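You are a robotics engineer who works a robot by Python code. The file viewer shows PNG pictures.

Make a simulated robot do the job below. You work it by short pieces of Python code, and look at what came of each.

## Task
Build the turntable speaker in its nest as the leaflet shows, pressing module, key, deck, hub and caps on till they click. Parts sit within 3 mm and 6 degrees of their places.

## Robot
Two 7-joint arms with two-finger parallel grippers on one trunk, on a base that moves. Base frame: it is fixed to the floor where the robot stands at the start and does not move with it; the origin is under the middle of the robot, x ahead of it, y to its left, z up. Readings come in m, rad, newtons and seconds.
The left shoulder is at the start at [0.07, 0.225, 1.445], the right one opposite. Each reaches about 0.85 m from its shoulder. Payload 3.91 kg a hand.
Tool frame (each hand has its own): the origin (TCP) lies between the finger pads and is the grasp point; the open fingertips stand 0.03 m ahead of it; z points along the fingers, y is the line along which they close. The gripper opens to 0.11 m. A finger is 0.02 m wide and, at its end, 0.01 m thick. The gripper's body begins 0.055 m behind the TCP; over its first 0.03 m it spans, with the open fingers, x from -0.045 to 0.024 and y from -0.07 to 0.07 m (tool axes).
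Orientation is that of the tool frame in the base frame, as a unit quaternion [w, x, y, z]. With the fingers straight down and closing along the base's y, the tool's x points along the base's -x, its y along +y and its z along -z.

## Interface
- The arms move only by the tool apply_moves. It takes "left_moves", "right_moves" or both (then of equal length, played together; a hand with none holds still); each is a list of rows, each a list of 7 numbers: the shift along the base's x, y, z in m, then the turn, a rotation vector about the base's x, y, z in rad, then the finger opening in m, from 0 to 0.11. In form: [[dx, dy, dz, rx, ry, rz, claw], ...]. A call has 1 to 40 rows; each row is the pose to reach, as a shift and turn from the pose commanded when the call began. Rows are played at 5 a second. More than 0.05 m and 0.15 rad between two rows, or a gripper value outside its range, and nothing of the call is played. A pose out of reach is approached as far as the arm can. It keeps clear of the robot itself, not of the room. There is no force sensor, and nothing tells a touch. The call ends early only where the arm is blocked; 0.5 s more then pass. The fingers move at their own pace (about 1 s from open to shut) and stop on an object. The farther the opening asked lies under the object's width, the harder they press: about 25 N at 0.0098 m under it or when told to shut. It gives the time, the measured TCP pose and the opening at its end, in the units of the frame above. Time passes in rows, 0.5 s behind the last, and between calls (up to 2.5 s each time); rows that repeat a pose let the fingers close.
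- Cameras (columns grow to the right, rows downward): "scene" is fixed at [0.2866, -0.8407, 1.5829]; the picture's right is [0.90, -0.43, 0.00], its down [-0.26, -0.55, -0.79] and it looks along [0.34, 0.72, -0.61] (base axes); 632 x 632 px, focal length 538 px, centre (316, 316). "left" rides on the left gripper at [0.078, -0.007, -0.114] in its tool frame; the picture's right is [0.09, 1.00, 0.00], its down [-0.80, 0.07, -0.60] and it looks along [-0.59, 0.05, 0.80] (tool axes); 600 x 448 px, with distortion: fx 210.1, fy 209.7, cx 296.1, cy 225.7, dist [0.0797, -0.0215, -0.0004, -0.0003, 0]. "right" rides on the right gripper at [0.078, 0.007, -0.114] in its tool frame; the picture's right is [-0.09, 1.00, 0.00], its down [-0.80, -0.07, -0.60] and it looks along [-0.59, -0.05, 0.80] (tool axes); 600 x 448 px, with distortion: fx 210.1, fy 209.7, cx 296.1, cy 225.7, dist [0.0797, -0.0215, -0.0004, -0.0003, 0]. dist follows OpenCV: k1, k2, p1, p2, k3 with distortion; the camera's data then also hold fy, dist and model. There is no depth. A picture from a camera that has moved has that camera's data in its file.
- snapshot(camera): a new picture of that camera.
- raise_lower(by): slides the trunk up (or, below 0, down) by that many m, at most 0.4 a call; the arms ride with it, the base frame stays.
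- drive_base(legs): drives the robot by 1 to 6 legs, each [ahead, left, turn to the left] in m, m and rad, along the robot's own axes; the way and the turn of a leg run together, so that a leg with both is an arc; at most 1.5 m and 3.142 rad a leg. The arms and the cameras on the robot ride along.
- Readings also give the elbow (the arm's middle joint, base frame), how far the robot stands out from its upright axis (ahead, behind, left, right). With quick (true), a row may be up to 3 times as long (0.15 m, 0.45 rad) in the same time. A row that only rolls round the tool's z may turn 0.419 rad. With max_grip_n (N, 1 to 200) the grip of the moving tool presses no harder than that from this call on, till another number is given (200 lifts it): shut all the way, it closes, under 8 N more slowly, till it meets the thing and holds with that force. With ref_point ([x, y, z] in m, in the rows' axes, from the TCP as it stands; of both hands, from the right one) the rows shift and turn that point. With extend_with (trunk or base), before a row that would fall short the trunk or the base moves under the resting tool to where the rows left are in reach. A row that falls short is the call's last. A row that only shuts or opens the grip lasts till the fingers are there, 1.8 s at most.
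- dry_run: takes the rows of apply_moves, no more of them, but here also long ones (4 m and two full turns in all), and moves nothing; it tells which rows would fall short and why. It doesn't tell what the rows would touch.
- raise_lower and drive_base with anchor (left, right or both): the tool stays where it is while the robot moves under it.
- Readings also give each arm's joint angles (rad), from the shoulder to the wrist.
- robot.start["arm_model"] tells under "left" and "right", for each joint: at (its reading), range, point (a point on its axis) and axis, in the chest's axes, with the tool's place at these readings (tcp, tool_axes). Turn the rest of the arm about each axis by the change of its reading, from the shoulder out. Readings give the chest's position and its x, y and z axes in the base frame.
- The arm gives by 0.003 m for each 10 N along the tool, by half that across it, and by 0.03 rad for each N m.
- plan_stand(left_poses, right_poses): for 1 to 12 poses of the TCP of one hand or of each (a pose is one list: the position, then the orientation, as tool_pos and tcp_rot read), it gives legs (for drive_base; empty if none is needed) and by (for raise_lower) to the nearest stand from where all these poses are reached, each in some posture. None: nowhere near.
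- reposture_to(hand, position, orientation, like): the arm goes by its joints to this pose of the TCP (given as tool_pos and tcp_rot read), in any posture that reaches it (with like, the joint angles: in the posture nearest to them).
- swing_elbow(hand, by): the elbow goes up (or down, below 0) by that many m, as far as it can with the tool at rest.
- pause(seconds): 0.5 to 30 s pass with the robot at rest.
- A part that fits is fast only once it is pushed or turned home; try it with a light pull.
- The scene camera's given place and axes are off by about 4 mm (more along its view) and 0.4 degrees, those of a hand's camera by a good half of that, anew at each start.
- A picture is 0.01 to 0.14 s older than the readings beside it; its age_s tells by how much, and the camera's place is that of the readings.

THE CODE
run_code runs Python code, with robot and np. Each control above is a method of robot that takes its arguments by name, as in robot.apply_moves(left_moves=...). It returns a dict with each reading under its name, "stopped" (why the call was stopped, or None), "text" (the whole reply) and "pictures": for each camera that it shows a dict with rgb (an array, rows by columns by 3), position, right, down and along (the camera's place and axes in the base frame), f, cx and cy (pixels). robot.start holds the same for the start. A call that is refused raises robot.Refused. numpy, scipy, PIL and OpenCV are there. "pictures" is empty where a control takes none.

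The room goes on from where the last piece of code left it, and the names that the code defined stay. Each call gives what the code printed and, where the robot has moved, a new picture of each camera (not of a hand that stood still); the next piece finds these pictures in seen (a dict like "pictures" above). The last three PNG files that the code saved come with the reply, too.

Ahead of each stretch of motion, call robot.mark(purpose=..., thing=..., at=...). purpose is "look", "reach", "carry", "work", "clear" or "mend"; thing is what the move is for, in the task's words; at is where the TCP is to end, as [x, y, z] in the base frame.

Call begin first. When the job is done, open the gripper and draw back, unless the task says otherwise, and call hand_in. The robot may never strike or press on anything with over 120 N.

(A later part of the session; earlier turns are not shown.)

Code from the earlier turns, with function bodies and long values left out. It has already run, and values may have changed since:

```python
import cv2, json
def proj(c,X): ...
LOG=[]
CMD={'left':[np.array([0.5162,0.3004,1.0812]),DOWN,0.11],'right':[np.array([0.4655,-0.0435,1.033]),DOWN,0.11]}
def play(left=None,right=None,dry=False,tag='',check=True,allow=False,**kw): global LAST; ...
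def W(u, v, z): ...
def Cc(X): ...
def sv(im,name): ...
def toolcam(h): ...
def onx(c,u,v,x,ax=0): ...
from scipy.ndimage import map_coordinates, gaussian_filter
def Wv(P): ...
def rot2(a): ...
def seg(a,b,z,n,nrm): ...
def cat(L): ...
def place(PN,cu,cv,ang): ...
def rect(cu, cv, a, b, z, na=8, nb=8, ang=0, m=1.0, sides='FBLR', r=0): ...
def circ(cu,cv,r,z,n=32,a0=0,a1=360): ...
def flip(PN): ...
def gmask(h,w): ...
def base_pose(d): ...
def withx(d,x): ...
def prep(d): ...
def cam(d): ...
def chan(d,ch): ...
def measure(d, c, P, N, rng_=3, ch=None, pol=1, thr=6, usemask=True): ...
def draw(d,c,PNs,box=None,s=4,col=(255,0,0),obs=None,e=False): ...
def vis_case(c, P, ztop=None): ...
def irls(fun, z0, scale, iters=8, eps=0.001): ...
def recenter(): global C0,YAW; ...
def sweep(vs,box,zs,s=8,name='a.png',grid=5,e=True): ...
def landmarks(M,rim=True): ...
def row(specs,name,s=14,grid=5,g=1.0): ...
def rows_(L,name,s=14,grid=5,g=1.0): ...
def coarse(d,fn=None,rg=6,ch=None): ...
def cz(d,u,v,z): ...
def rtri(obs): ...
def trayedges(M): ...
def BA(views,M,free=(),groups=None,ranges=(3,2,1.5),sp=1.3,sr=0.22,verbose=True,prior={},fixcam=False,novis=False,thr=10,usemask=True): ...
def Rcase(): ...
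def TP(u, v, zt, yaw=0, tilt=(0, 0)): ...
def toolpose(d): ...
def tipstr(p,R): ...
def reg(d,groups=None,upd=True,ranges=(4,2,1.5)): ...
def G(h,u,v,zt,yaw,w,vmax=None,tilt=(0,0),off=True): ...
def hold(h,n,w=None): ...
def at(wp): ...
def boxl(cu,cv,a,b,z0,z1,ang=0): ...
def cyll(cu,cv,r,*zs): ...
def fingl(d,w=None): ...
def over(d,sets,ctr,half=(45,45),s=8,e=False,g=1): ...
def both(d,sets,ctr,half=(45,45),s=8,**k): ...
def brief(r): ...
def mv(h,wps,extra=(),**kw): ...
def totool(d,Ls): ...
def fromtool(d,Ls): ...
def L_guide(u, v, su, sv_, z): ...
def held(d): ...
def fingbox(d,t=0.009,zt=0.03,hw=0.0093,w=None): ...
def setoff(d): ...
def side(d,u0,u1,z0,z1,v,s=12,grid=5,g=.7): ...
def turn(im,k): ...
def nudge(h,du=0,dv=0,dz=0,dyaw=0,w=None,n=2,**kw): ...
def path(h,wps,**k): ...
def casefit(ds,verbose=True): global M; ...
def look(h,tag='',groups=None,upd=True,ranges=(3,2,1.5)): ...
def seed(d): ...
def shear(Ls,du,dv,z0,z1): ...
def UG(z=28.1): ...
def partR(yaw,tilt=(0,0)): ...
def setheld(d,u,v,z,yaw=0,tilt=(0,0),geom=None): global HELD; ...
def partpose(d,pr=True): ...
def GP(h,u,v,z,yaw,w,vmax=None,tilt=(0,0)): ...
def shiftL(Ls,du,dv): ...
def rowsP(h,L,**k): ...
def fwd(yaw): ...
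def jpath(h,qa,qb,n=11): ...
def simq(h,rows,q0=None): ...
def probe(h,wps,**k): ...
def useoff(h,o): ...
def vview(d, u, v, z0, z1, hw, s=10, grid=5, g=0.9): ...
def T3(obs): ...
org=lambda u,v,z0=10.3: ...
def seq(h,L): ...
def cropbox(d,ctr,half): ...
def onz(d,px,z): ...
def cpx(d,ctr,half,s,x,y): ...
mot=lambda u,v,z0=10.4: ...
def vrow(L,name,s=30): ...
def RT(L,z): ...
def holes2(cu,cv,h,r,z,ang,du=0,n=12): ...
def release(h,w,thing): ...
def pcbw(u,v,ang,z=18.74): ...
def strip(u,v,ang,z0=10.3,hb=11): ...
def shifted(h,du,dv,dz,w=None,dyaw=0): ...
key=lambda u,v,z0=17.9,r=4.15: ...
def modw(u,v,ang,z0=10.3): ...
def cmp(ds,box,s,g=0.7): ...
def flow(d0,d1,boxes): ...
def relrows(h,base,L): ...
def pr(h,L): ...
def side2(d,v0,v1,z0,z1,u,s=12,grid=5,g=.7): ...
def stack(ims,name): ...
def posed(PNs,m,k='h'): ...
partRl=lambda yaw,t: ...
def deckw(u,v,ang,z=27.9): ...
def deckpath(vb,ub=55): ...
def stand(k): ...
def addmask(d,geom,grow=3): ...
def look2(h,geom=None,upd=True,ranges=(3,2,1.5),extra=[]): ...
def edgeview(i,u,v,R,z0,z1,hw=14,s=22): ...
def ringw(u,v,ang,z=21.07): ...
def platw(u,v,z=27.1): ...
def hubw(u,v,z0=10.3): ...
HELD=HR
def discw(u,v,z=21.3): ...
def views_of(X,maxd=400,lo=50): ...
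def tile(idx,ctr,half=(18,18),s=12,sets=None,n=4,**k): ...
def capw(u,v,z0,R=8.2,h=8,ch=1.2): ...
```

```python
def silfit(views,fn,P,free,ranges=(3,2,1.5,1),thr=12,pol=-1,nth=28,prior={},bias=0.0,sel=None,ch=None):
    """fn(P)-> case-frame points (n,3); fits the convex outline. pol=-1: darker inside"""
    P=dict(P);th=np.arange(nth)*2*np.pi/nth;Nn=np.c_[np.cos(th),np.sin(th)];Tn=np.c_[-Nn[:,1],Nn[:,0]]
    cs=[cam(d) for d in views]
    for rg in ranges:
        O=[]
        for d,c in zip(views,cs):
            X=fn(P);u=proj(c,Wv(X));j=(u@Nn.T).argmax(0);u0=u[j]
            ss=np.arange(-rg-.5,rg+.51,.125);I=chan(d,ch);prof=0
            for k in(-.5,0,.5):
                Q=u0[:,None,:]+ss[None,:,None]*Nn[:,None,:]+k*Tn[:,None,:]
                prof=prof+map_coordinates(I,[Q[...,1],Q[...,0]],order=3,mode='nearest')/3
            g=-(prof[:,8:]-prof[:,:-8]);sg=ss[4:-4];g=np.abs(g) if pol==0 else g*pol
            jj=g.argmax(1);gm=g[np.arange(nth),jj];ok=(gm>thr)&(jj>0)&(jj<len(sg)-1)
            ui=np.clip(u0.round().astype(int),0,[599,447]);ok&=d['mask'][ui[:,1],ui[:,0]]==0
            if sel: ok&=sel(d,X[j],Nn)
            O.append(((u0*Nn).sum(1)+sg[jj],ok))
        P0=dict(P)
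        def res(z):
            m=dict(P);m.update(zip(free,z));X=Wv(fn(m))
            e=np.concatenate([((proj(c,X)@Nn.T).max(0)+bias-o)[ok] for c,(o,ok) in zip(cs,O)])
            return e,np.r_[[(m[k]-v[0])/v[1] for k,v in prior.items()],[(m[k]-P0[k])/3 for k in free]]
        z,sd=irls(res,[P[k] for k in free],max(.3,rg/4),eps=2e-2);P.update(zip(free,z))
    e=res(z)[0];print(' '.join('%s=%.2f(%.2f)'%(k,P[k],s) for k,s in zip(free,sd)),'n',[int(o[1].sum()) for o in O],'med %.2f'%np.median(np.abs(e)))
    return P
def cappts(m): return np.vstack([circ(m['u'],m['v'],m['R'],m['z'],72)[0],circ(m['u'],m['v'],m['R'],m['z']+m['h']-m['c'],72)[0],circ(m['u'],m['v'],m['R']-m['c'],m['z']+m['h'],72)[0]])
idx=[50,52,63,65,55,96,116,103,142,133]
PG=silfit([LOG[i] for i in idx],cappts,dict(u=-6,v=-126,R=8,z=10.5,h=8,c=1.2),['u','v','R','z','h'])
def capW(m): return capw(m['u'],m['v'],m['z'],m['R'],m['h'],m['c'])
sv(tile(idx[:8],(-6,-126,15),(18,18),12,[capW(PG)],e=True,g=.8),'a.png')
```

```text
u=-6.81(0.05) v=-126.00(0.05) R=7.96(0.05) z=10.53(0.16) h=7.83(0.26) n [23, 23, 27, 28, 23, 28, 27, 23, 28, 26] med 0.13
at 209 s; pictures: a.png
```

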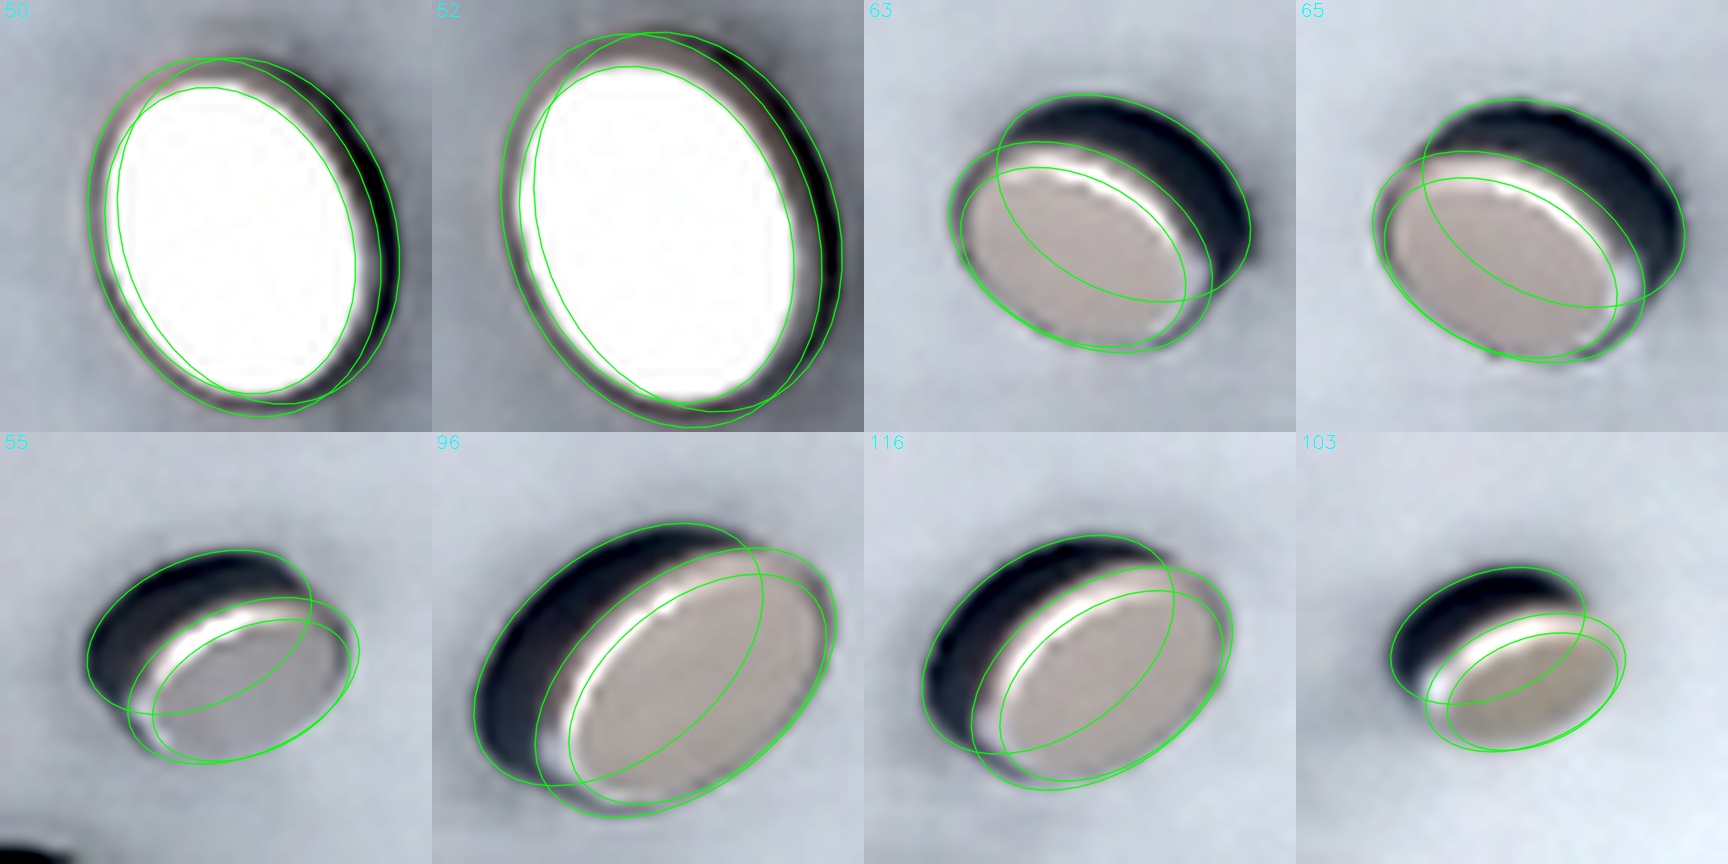

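```python
useoff('right',[0.2,-0.5,-2.3])
w1=seq('right',[(15.2,4.4,72,172,57,14),(13,-20,84,172,48),(0,-95,72,172,30),(-6.8,-126,40,172,26),(-6.8,-126,22,172,26,25)])
Rr=path('right',w1,blend=0.4)
for r in Rr: print(np.round(Cc(r[0]+r[1].apply([0,0,.03])),1),round(r[2]*1000,1))
robot.mark(purpose='reach',thing='grey cap',at=at(Rr[-1]))
play(right=Rr)
d=look2('right',extra=platw(15.9,4,59));dG=d
PG2=silfit([d],cappts,PG,['u','v'])
sv(both(d,[capW(PG),fingl(d)],(-6.8,-126,15),(30,30),12),'a.png')
dl=look2('left',extra=deckw(0,0.4,0,50)+platw(15.9,4,59));dL4=dl
sv(both(dl,[discw(15.7,4,59.3),hubw(16.3,3.85,53.1),platw(15.9,4,59)],(5,-5,62),(60,60),6),'b.png')
```

```text
[14.9  4.2 66.9] 57.0
[13.6 -8.6 78.8] 52.9
[  8.6 -43.5  82. ] 42.3
[  2.2 -80.5  75.2] 33.2
[  -3.8 -110.7   56.4] 27.8
[  -6.8 -124.5   33.5] 26.0
[  -7.  -125.5   24.3] 26.0
7 rows t=212.2 stopped=None
 left err mm [ 0.5 -3.8 -0.7] deg [ 0.1  0.1 -0.1] w 30.6 q [ 1.6   0.62 -2.16  1.74 -1.   -0.07 -0.31]
 right err mm [ 2.1  0.  -0.4] deg [-0.1 -0.2 -0.4] w 25.8 q [ 0.05 -0.04 -0.06  1.59 -0.47 -1.65 -2.57]
144 right [ 1.71 -0.14 -1.57  0.3  -0.03 -0.09] n 117 inl 112 med 0.10
  true tip [  -6.9  -125.2    21.32] yaw 171.97 tilt(u,v) 0.21 -0.13 sd [0.23 0.27 0.13]
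  cmd  tip [  -7.  -125.5   24.3] yaw 172.31 tilt(u,v) 0.18 -0.04 w 25.8
u=-6.14(2.80) v=-127.11(1.19) n [1] med 0.00
145 left [-0.41 -1.22 -1.74  0.19  0.04  0.02] n 197 inl 184 med 0.15
  true tip [ 10.79 203.87  81.45] yaw -176.33 tilt(u,v) 0.25 -0.35 sd [0.41 0.24 0.21]
  cmd  tip [ 11.3  207.9   83.75] yaw -175.99 tilt(u,v) -0.14 -0.41 w 30.6
at 212 s; pictures: scene, right, a.png, b.png
```

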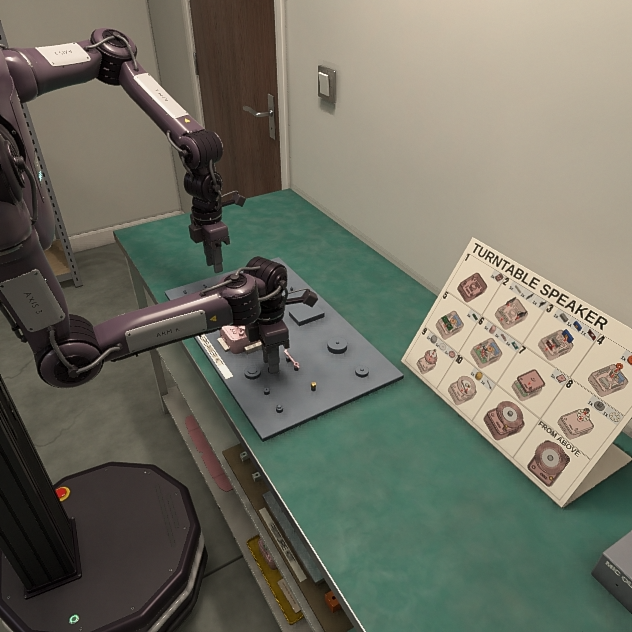

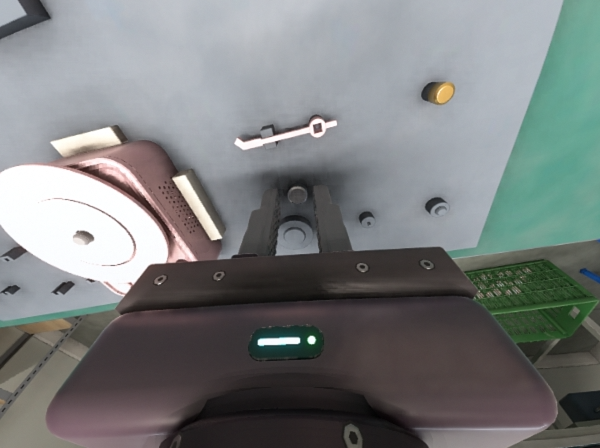

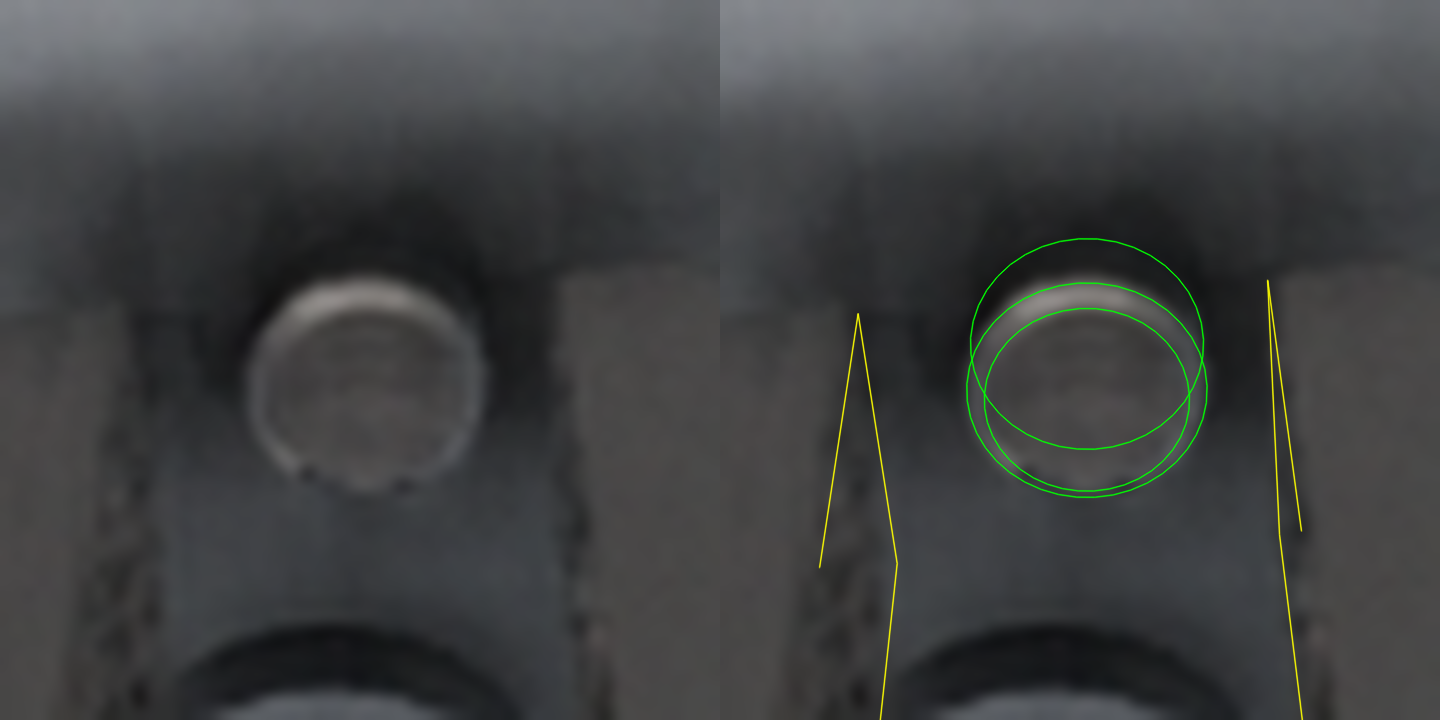

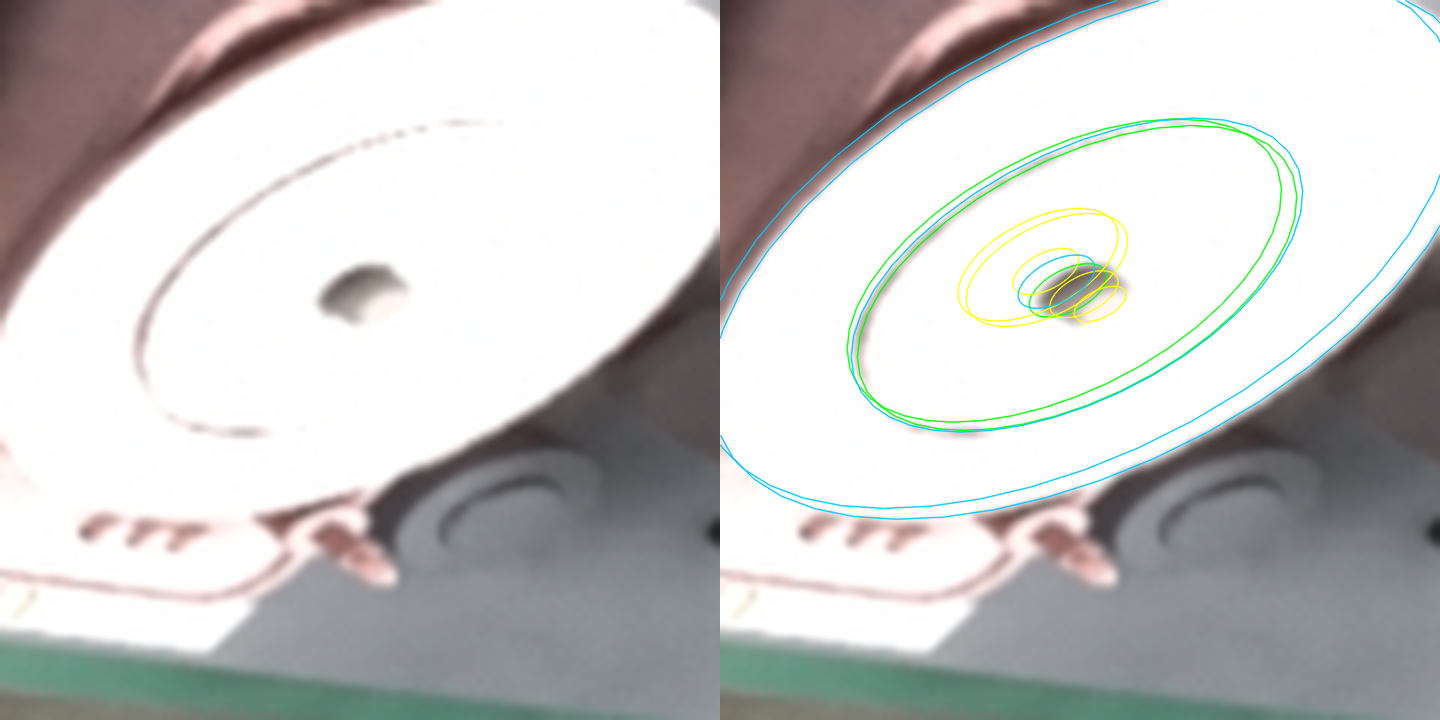

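```python
useoff('right',[0.1,0.2,-2.7])
rows=seq('right',[(-6.7,-126,z,172,w) for z,w in((17,24),(13.8,22),(12.4,21),(12.4,21))]);rows.append([rows[-1][0],rows[-1][1],0.0])
robot.mark(purpose='reach',thing='grey cap',at=at(rows[-1]))
play(right=rows,max_grip_n=35)
d=look2('right',extra=platw(15.9,4,59));dG2=d
sv(both(d,[capW(PG),fingl(d)],(-6.8,-126,15),(20,20),18,e=True,g=.8),'a.png')
```

```text
5 rows t=214.4 stopped=None
 left err mm [ 0.5 -3.8 -0.7] deg [ 0.1  0.1 -0.1] w 30.6 q [ 1.6   0.62 -2.16  1.74 -1.   -0.07 -0.31]
 right err mm [ 0.  -0.9 -0.2] deg [-0.2  0.2 -0.3] w 14.8 q [ 0.06 -0.03 -0.07  1.56 -0.47 -1.63 -2.56]
146 right [-0.35 -1.43 -3.16  0.31  0.02 -0.1 ] n 111 inl 100 med 0.12
  true tip [  -6.91 -126.14   12.77] yaw 172.00 tilt(u,v) 0.11 0.14 sd [0.22 0.27 0.13]
  cmd  tip [  -6.8 -126.2   15.1] yaw 172.33 tilt(u,v) -0.03 0.09 w 14.8
at 214 s; pictures: scene, right, a.png
```

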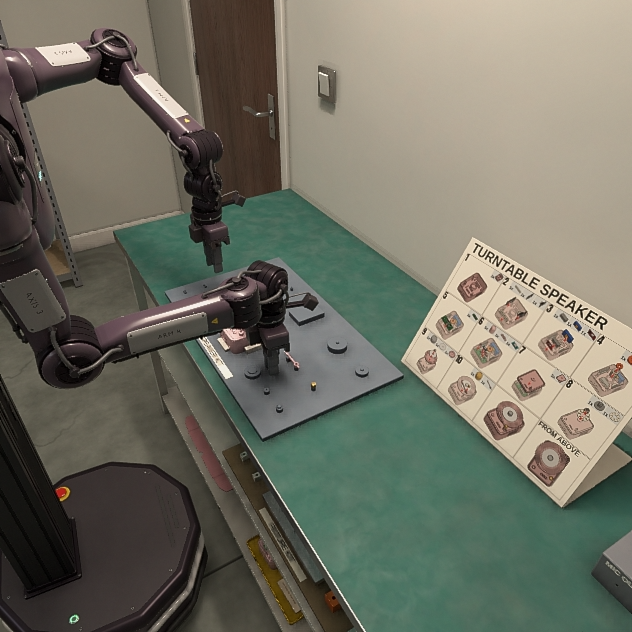

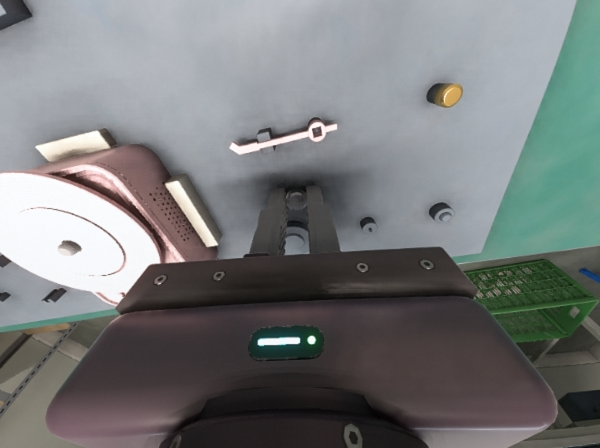

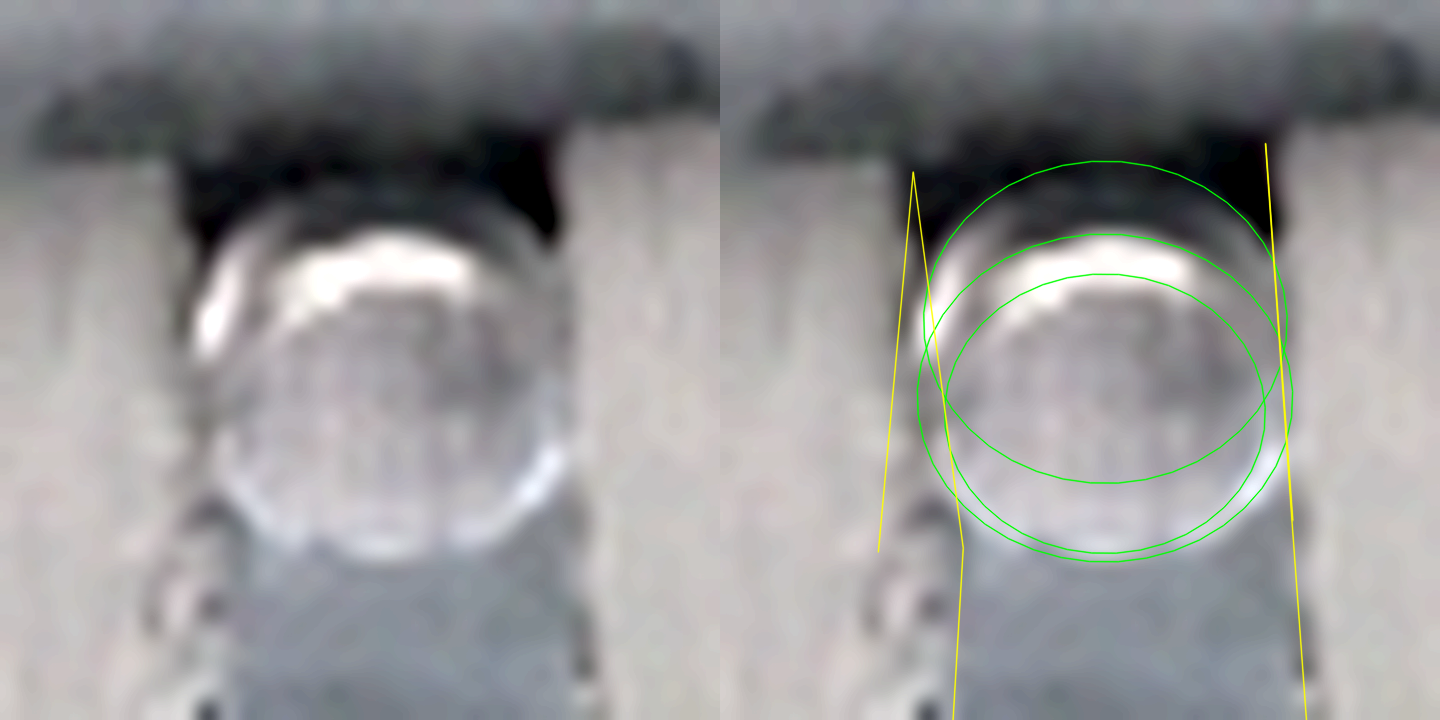

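```python
setheld(dG2,-6.85,-126.05,10.5,0,geom=capw(-6.85,-126.05,10.5,8,7.9,1.2));HG=HELD
def stubw(u,v): return cyll(u,v,4,59.3,61.3)+cyll(u,v,3,64.2)
sv(tile([138,145,144,146,142,135,141,133],(16.3,3.85,61),(14,14),15,[stubw(16.3,3.85)],e=True,g=1.3),'a.png')
sv(tile([138,145,144,146,142,135,141,133],(16.3,3.85,61),(14,14),15,[],e=True,g=1.3),'b.png')
```

```text
at 214 s; pictures: a.png, b.png
```

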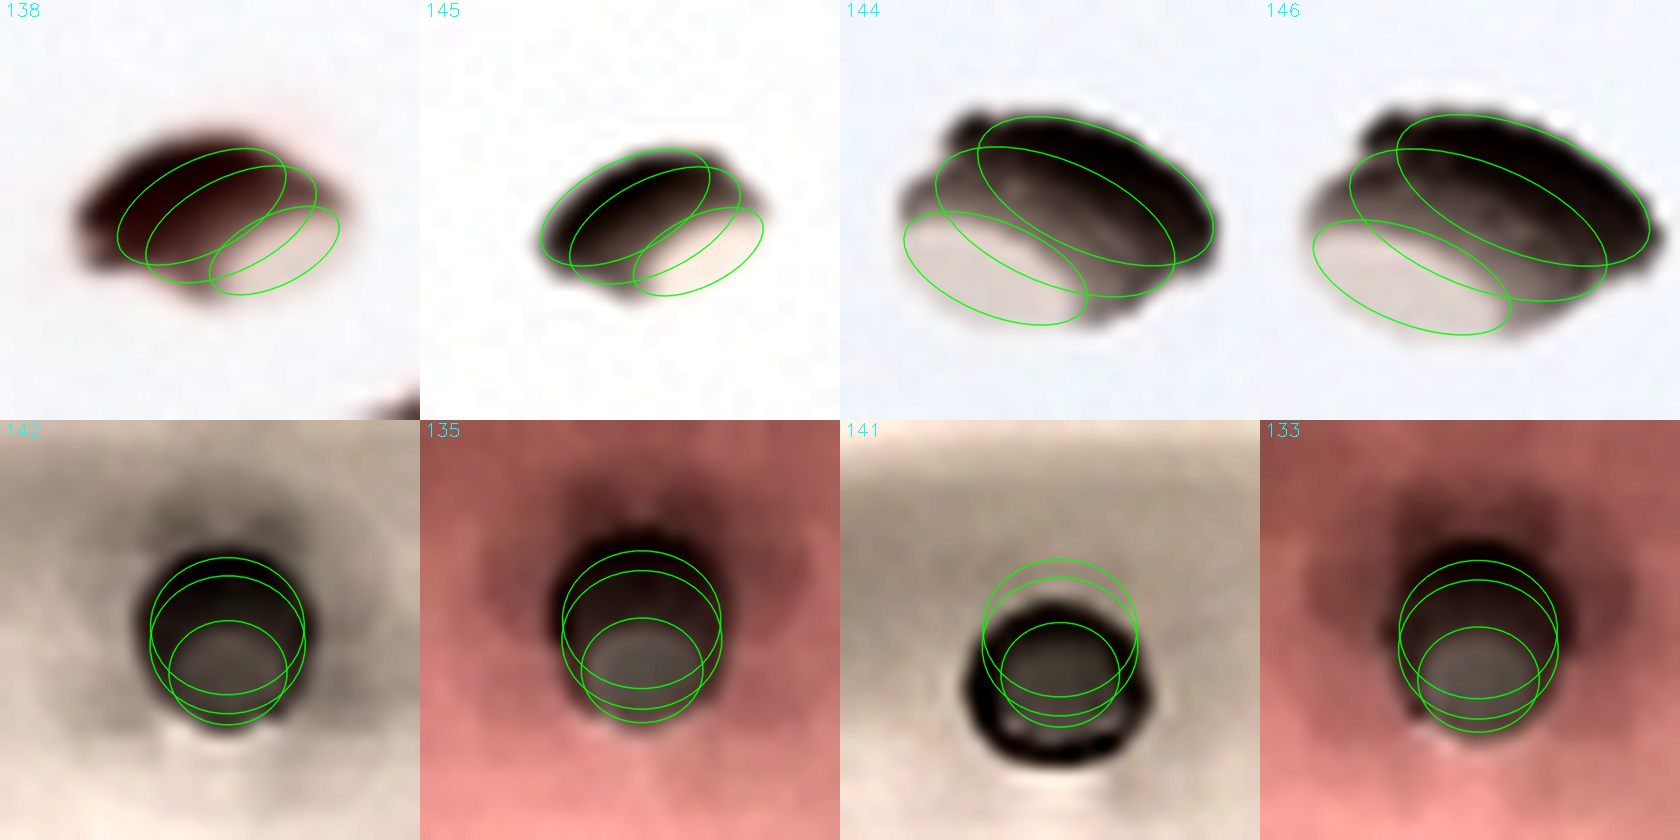

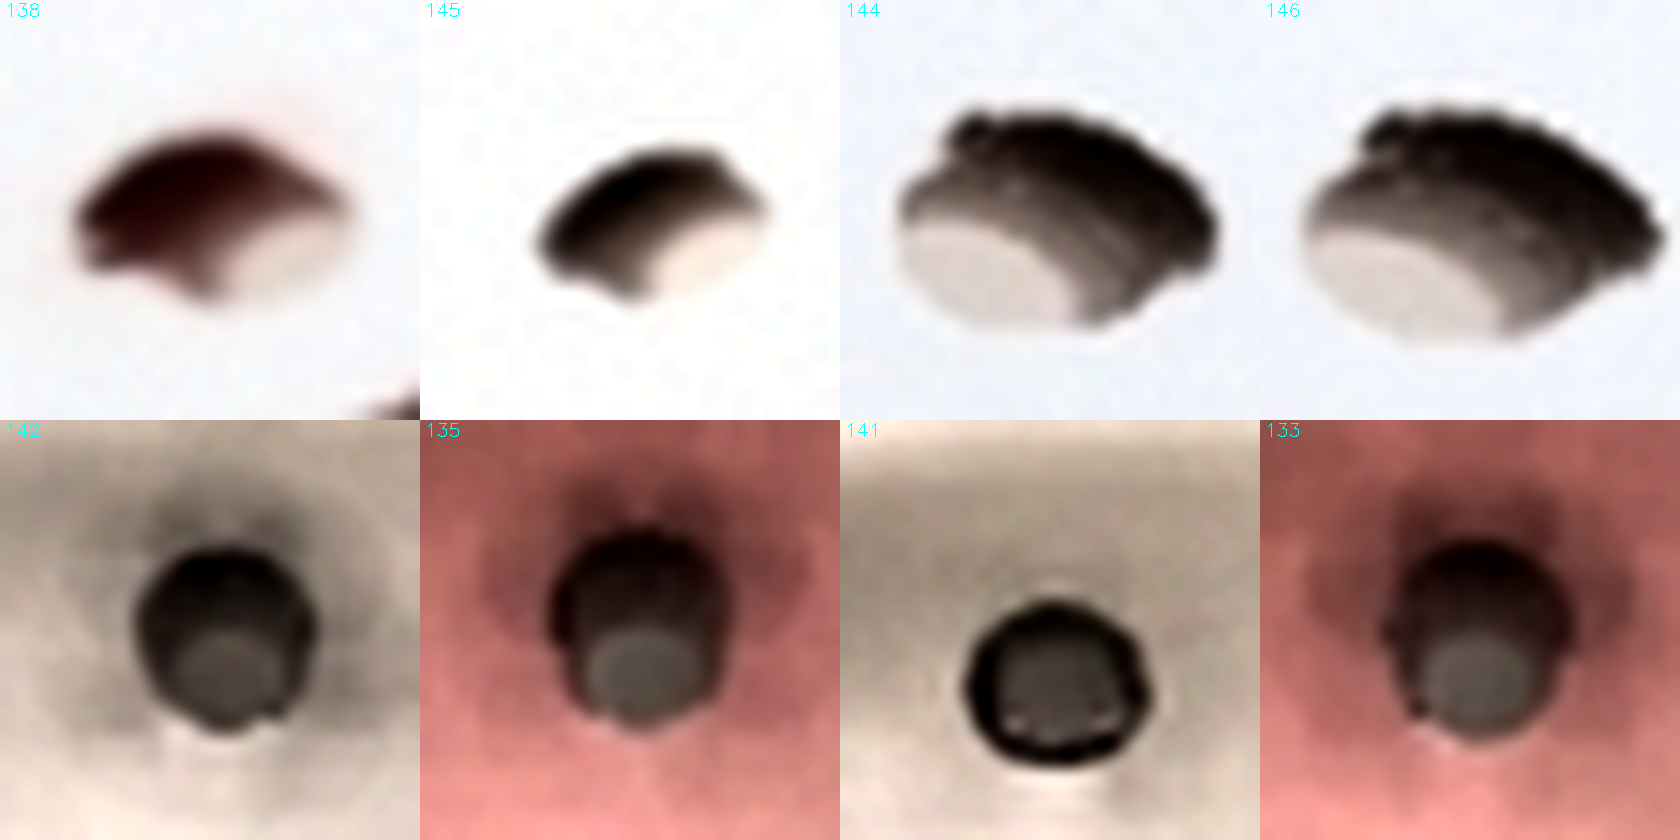

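```python
useoff('right',[0.3,-0.5,-2.4])
w1=[shifted('right',0,0,14)+[0.014]]
w2=rowsP('right',[(-2,-105,70,0,0),(8,-55,86,0,0),(16.2,0,84,0,0),(16.2,3.95,68.5,0,0,16)])
Rr=path('right',w1+w2,blend=0.4)
for r in Rr: print(np.round(Cc(r[0]+r[1].apply([0,0,.03])),1),round(r[2]*1000,1))
robot.mark(purpose='carry',thing='grey cap',at=at(Rr[-1]))
play(right=Rr)
CASEM=deckw(0,0.4,0,50)+platw(15.9,4,59)
d=look2('right',HG,extra=CASEM); dG3=d
partpose(d); w=held(d)
dl=look2('left',extra=CASEM+w)
sv(both(d,[w,stubw(16.2,3.95),discw(15.7,4,59.3)],(16,4,68),(20,20),18,e=True,g=.8),'a.png')
sv(both(dl,[w,stubw(16.2,3.95)],(16,4,66),(30,30),12),'b.png')
```

```text
[  -6.8 -126.    21.5] 0.0
[  -5.3 -118.7   43.9] 0.0
[ -0.5 -95.2  74.7] 0.0
[  7.  -56.5  87.9] 0.0
[ 13.2 -16.8  88.6] 0.0
[15.8  2.2 79.6] 0.0
[15.8  4.4 73.2] 0.0
7 rows t=216.3 stopped=None
 left err mm [ 0.4 -3.6 -0.7] deg [ 0.1  0.1 -0.2] w 30.6 q [ 1.6   0.62 -2.16  1.74 -1.   -0.08 -0.31]
 right err mm [ 0.7 -0.9 -1.9] deg [-0.2  0.2 -0.4] w 14.8 q [ 0.2  -0.15 -0.34  1.51 -0.42 -1.76 -2.33]
147 right [ 0.55 -0.57 -2.68  0.29 -0.08 -0.12] n 207 inl 200 med 0.11
  true tip [15.4   4.72 69.36] yaw 171.99 tilt(u,v) 0.01 0.10 sd [0.34 0.2  0.23]
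  cmd  tip [15.84  4.36 73.17] yaw 172.33 tilt(u,v) -0.03 0.09 w 14.8
  part at [15.46  4.81 67.1 ] yaw -0.00 tilt [-0.1  -0.04]
held centre [15.46  4.81 71.04] min [ 7.46 -3.19 67.08] max [23.46 12.82 75.01]
148 left [-0.61 -1.07 -1.68  0.16  0.    0.03] n 188 inl 182 med 0.12
  true tip [ 10.62 204.11  81.46] yaw -176.33 tilt(u,v) 0.19 -0.38 sd [0.42 0.31 0.21]
  cmd  tip [ 11.3  207.9   83.75] yaw -175.99 tilt(u,v) -0.14 -0.41 w 30.6
at 216 s; pictures: scene, right, a.png, b.png
```

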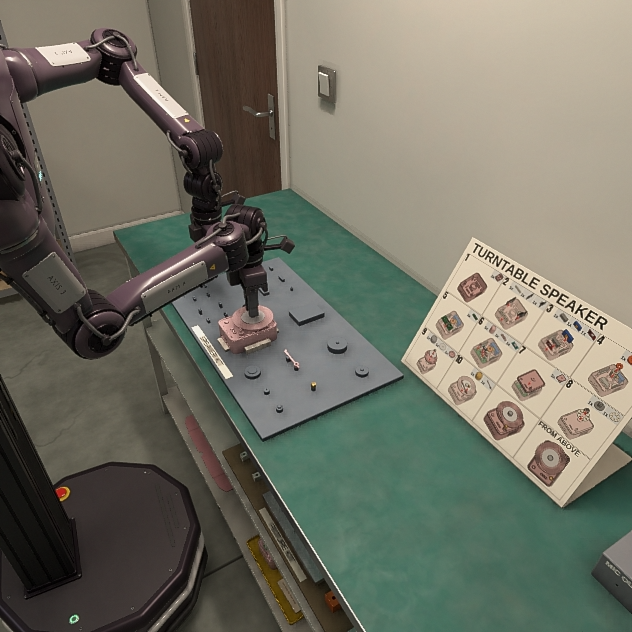

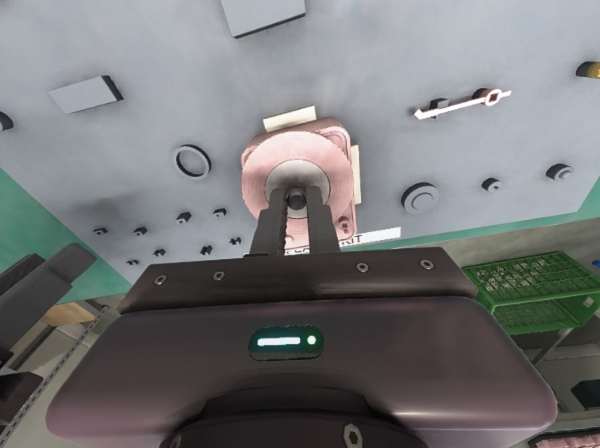

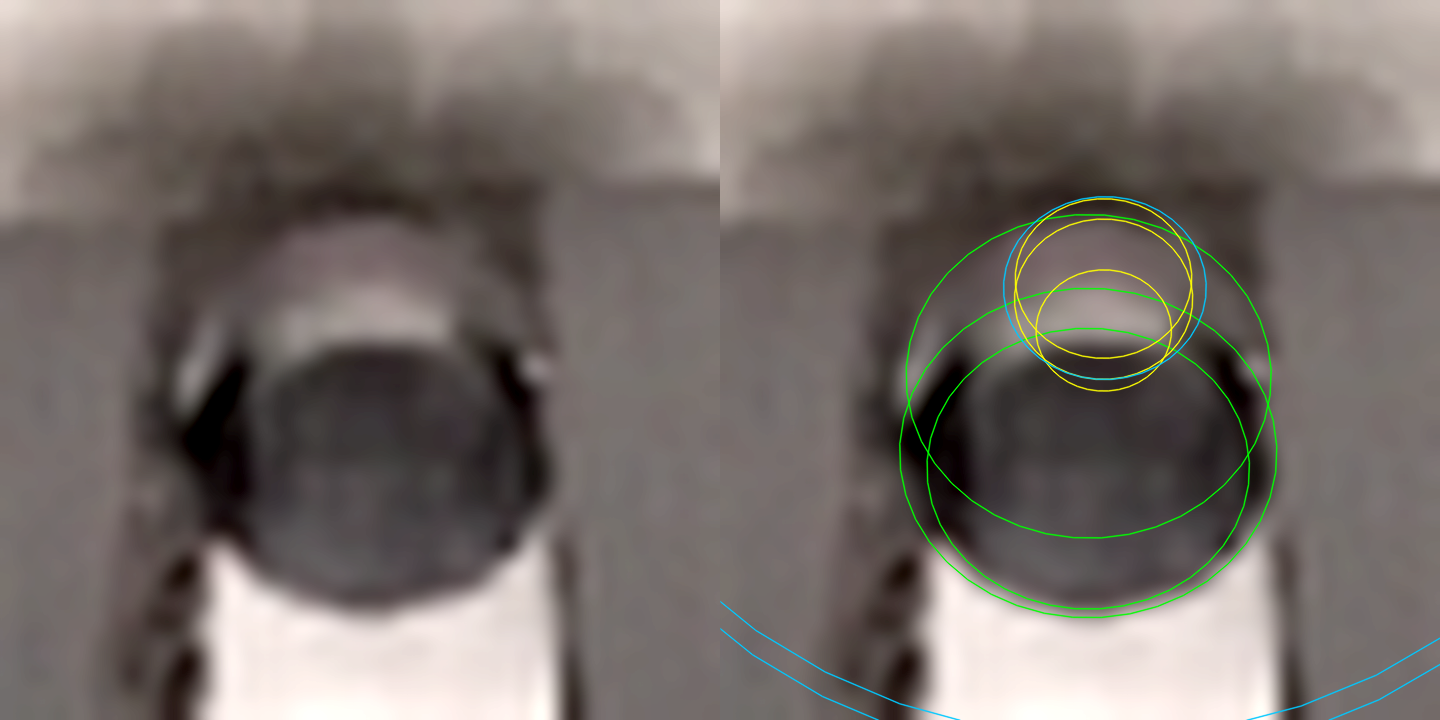

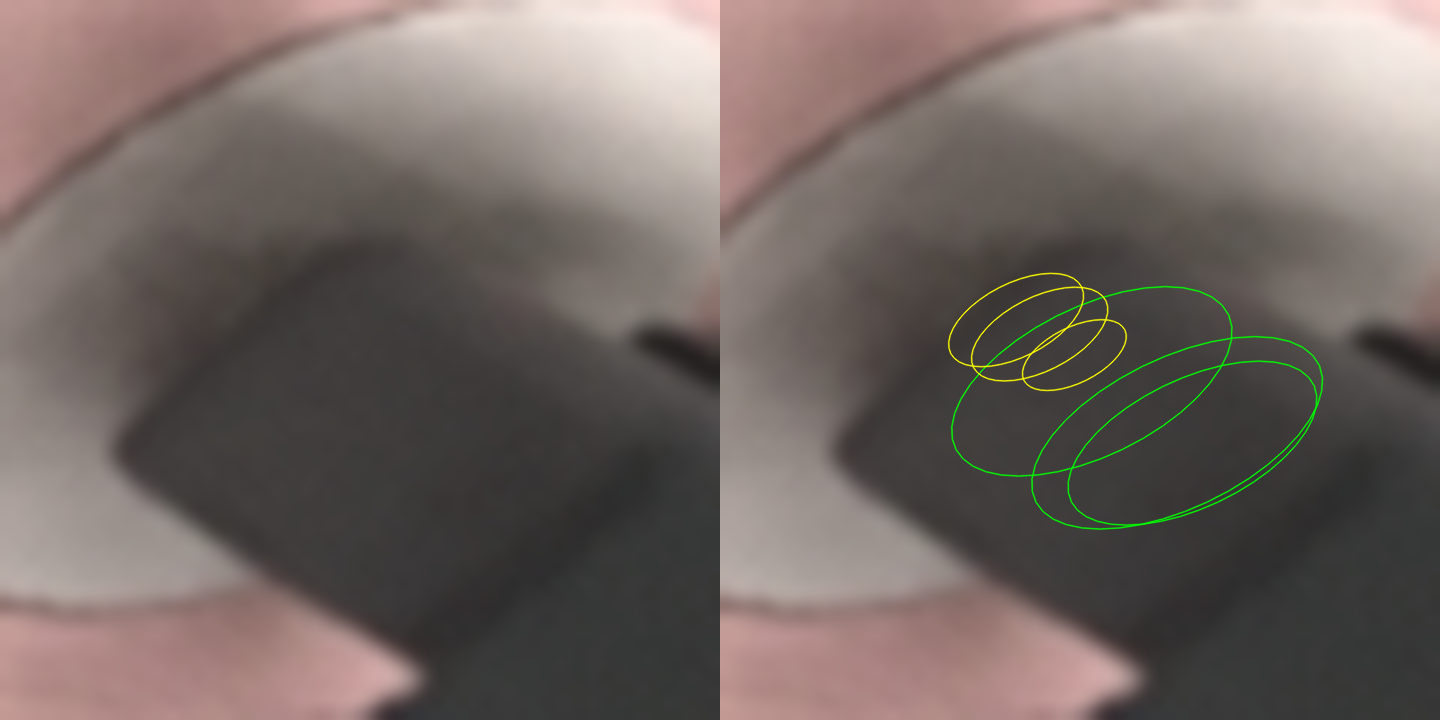

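```python
useoff('right',[0.1,-0.25,-2.6])
rows=rowsP('right',[(16.2,3.95,z,0,0) for z in (66.5,65,63.5,62,60.8,60.0)])
robot.mark(purpose='carry',thing='grey cap',at=at(rows[-1]))
play(right=rows)
d=look2('right',HG,extra=CASEM); dG4=d
partpose(d); w=held(d)
sv(both(d,[w,stubw(16.2,3.95),discw(15.7,4,59.3)],(16,4,63),(20,20),18,e=True,g=.8),'a.png')
sv(cmp([dG3,dG4],(272,176,322,222),14),'b.png')
```

```text
6 rows t=217.7 stopped=None
 left err mm [ 0.3 -3.4 -0.6] deg [ 0.1  0.1 -0.1] w 30.6 q [ 1.6   0.62 -2.16  1.74 -1.   -0.08 -0.31]
 right err mm [0.4 0.1 0.9] deg [-0.3 -0.  -0.3] w 14.8 q [ 0.2  -0.14 -0.34  1.49 -0.42 -1.74 -2.32]
149 right [ 0.04 -0.73 -2.07  0.23 -0.11 -0.08] n 191 inl 183 med 0.10
  true tip [15.92  4.06 63.56] yaw 172.02 tilt(u,v) -0.03 0.03 sd [0.33 0.19 0.24]
  cmd  tip [16.04  4.11 64.87] yaw 172.34 tilt(u,v) 0.07 0.12 w 14.8
  part at [15.99  4.14 61.29] yaw 0.03 tilt [-0.14 -0.11]
held centre [15.98  4.15 65.24] min [ 7.98 -3.86 61.27] max [23.99 12.16 69.21]
at 218 s; pictures: scene, right, a.png, b.png
```

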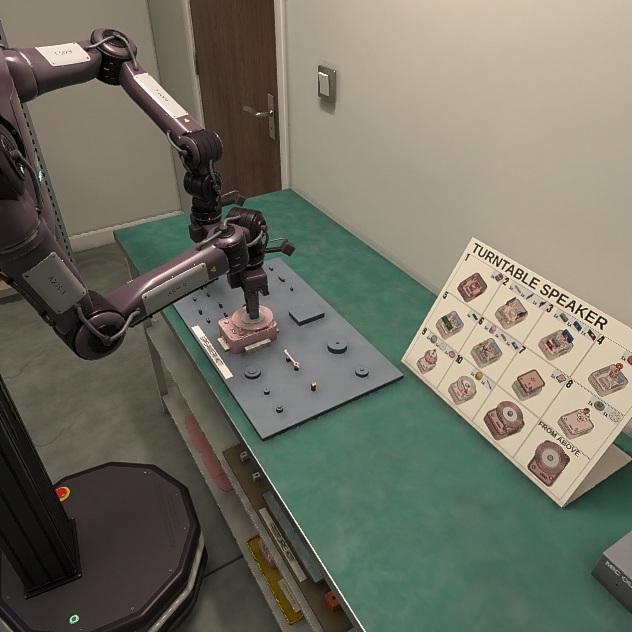

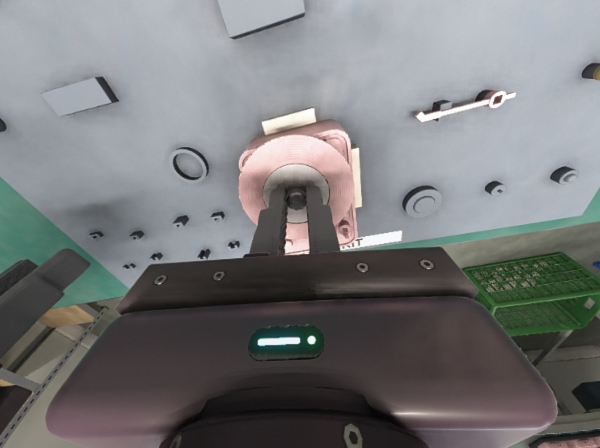

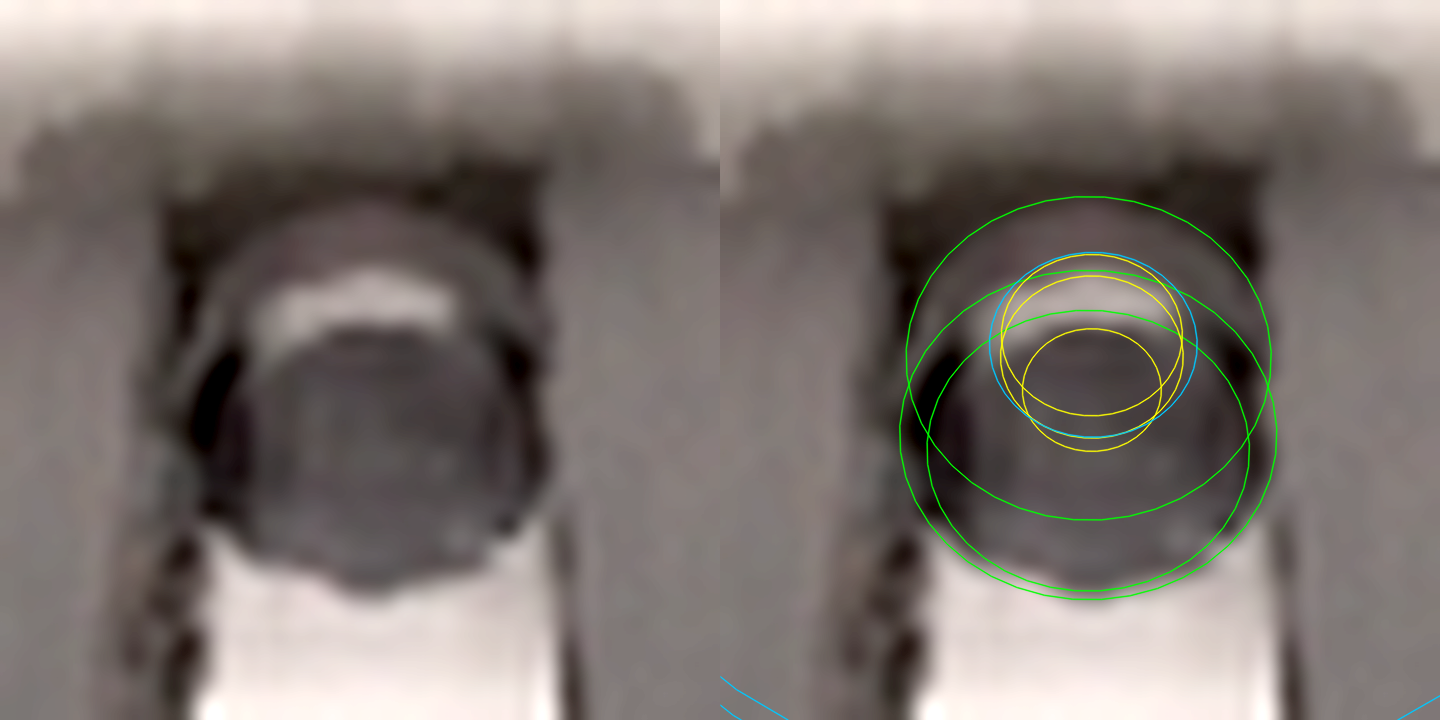

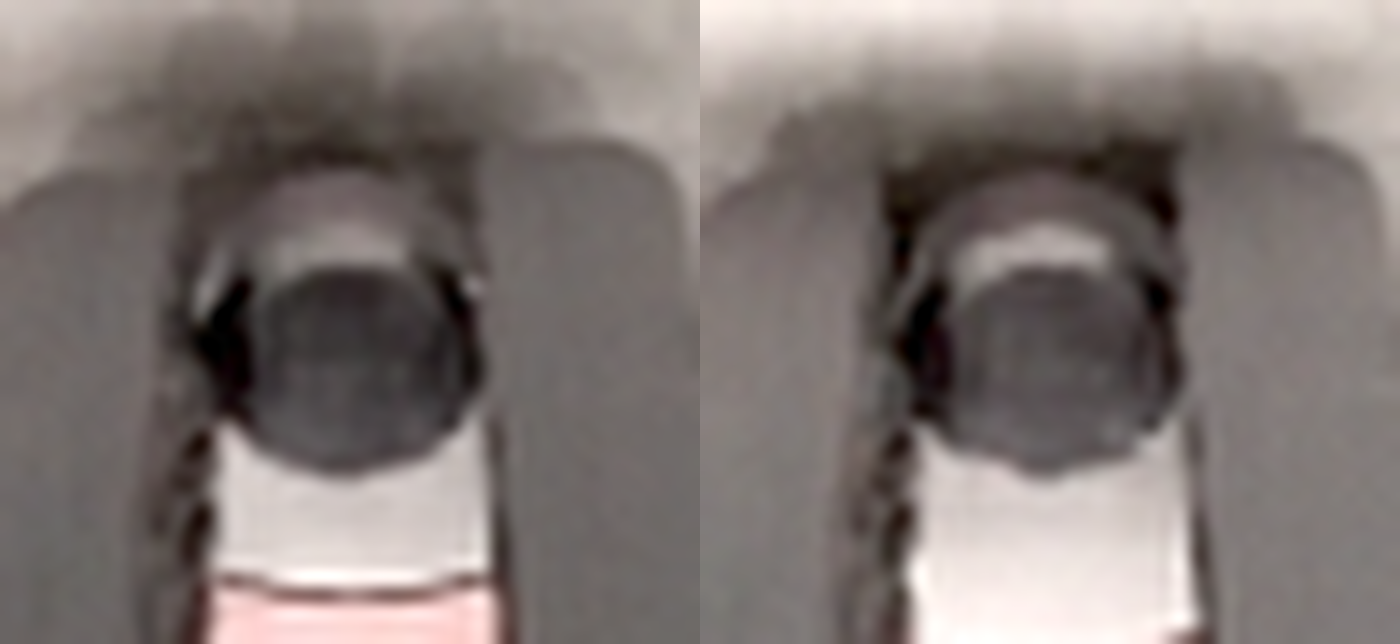

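```python
B0=list(CMD['right'])   # commands cap bottom 60.0
rows=relrows('right',B0,[(0,0,z) for z in (-2,-4,-6,-7.8,-7.8)])
robot.mark(purpose='work',thing='grey cap',at=at(rows[-1]))
play(right=rows)
d=look2('right',HG,extra=CASEM,upd=False); dG5=d
partpose(d); w=held(d)
sv(cmp([dG4,dG5],(272,176,322,222),14),'b.png')
sv(cmp([dG4,dG5],(230,110,370,260),5),'a.png')
flow(dG4,dG5,[(289,192,304,212),(262,160,330,180),(300,125,345,150)])
```

```text
5 rows t=218.8 stopped=None
 left err mm [ 0.  -2.9 -0.7] deg [ 0.1  0.1 -0.1] w 30.6 q [ 1.6   0.62 -2.16  1.74 -1.   -0.07 -0.31]
 right err mm [-0.1  0.3  8. ] deg [-0.2 -0.2 -0.4] w 14.9 q [ 0.2  -0.14 -0.34  1.48 -0.42 -1.73 -2.32]
150 right [ 1.51 -0.85 -2.97  0.23 -0.05  0.07] n 180 inl 173 med 0.10
  true tip [16.91  4.12 61.49] yaw 172.00 tilt(u,v) 0.00 -0.18 sd [0.34 0.19 0.24]
  cmd  tip [16.04  4.11 57.07] yaw 172.34 tilt(u,v) 0.07 0.12 w 14.9
  part at [16.98  4.2  59.22] yaw 0.01 tilt [-0.11 -0.32]
held centre [16.97  4.21 63.17] min [ 8.95 -3.8  59.18] max [24.98 12.21 67.16]
(289, 192, 304, 212) shift px (0.0, 0.25) corr 0.97
(262, 160, 330, 180) shift px (0.0, 1.25) corr 0.97
(300, 125, 345, 150) shift px (1.0, 1.875) corr 0.97
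at 219 s; pictures: scene, b.png, a.png
```

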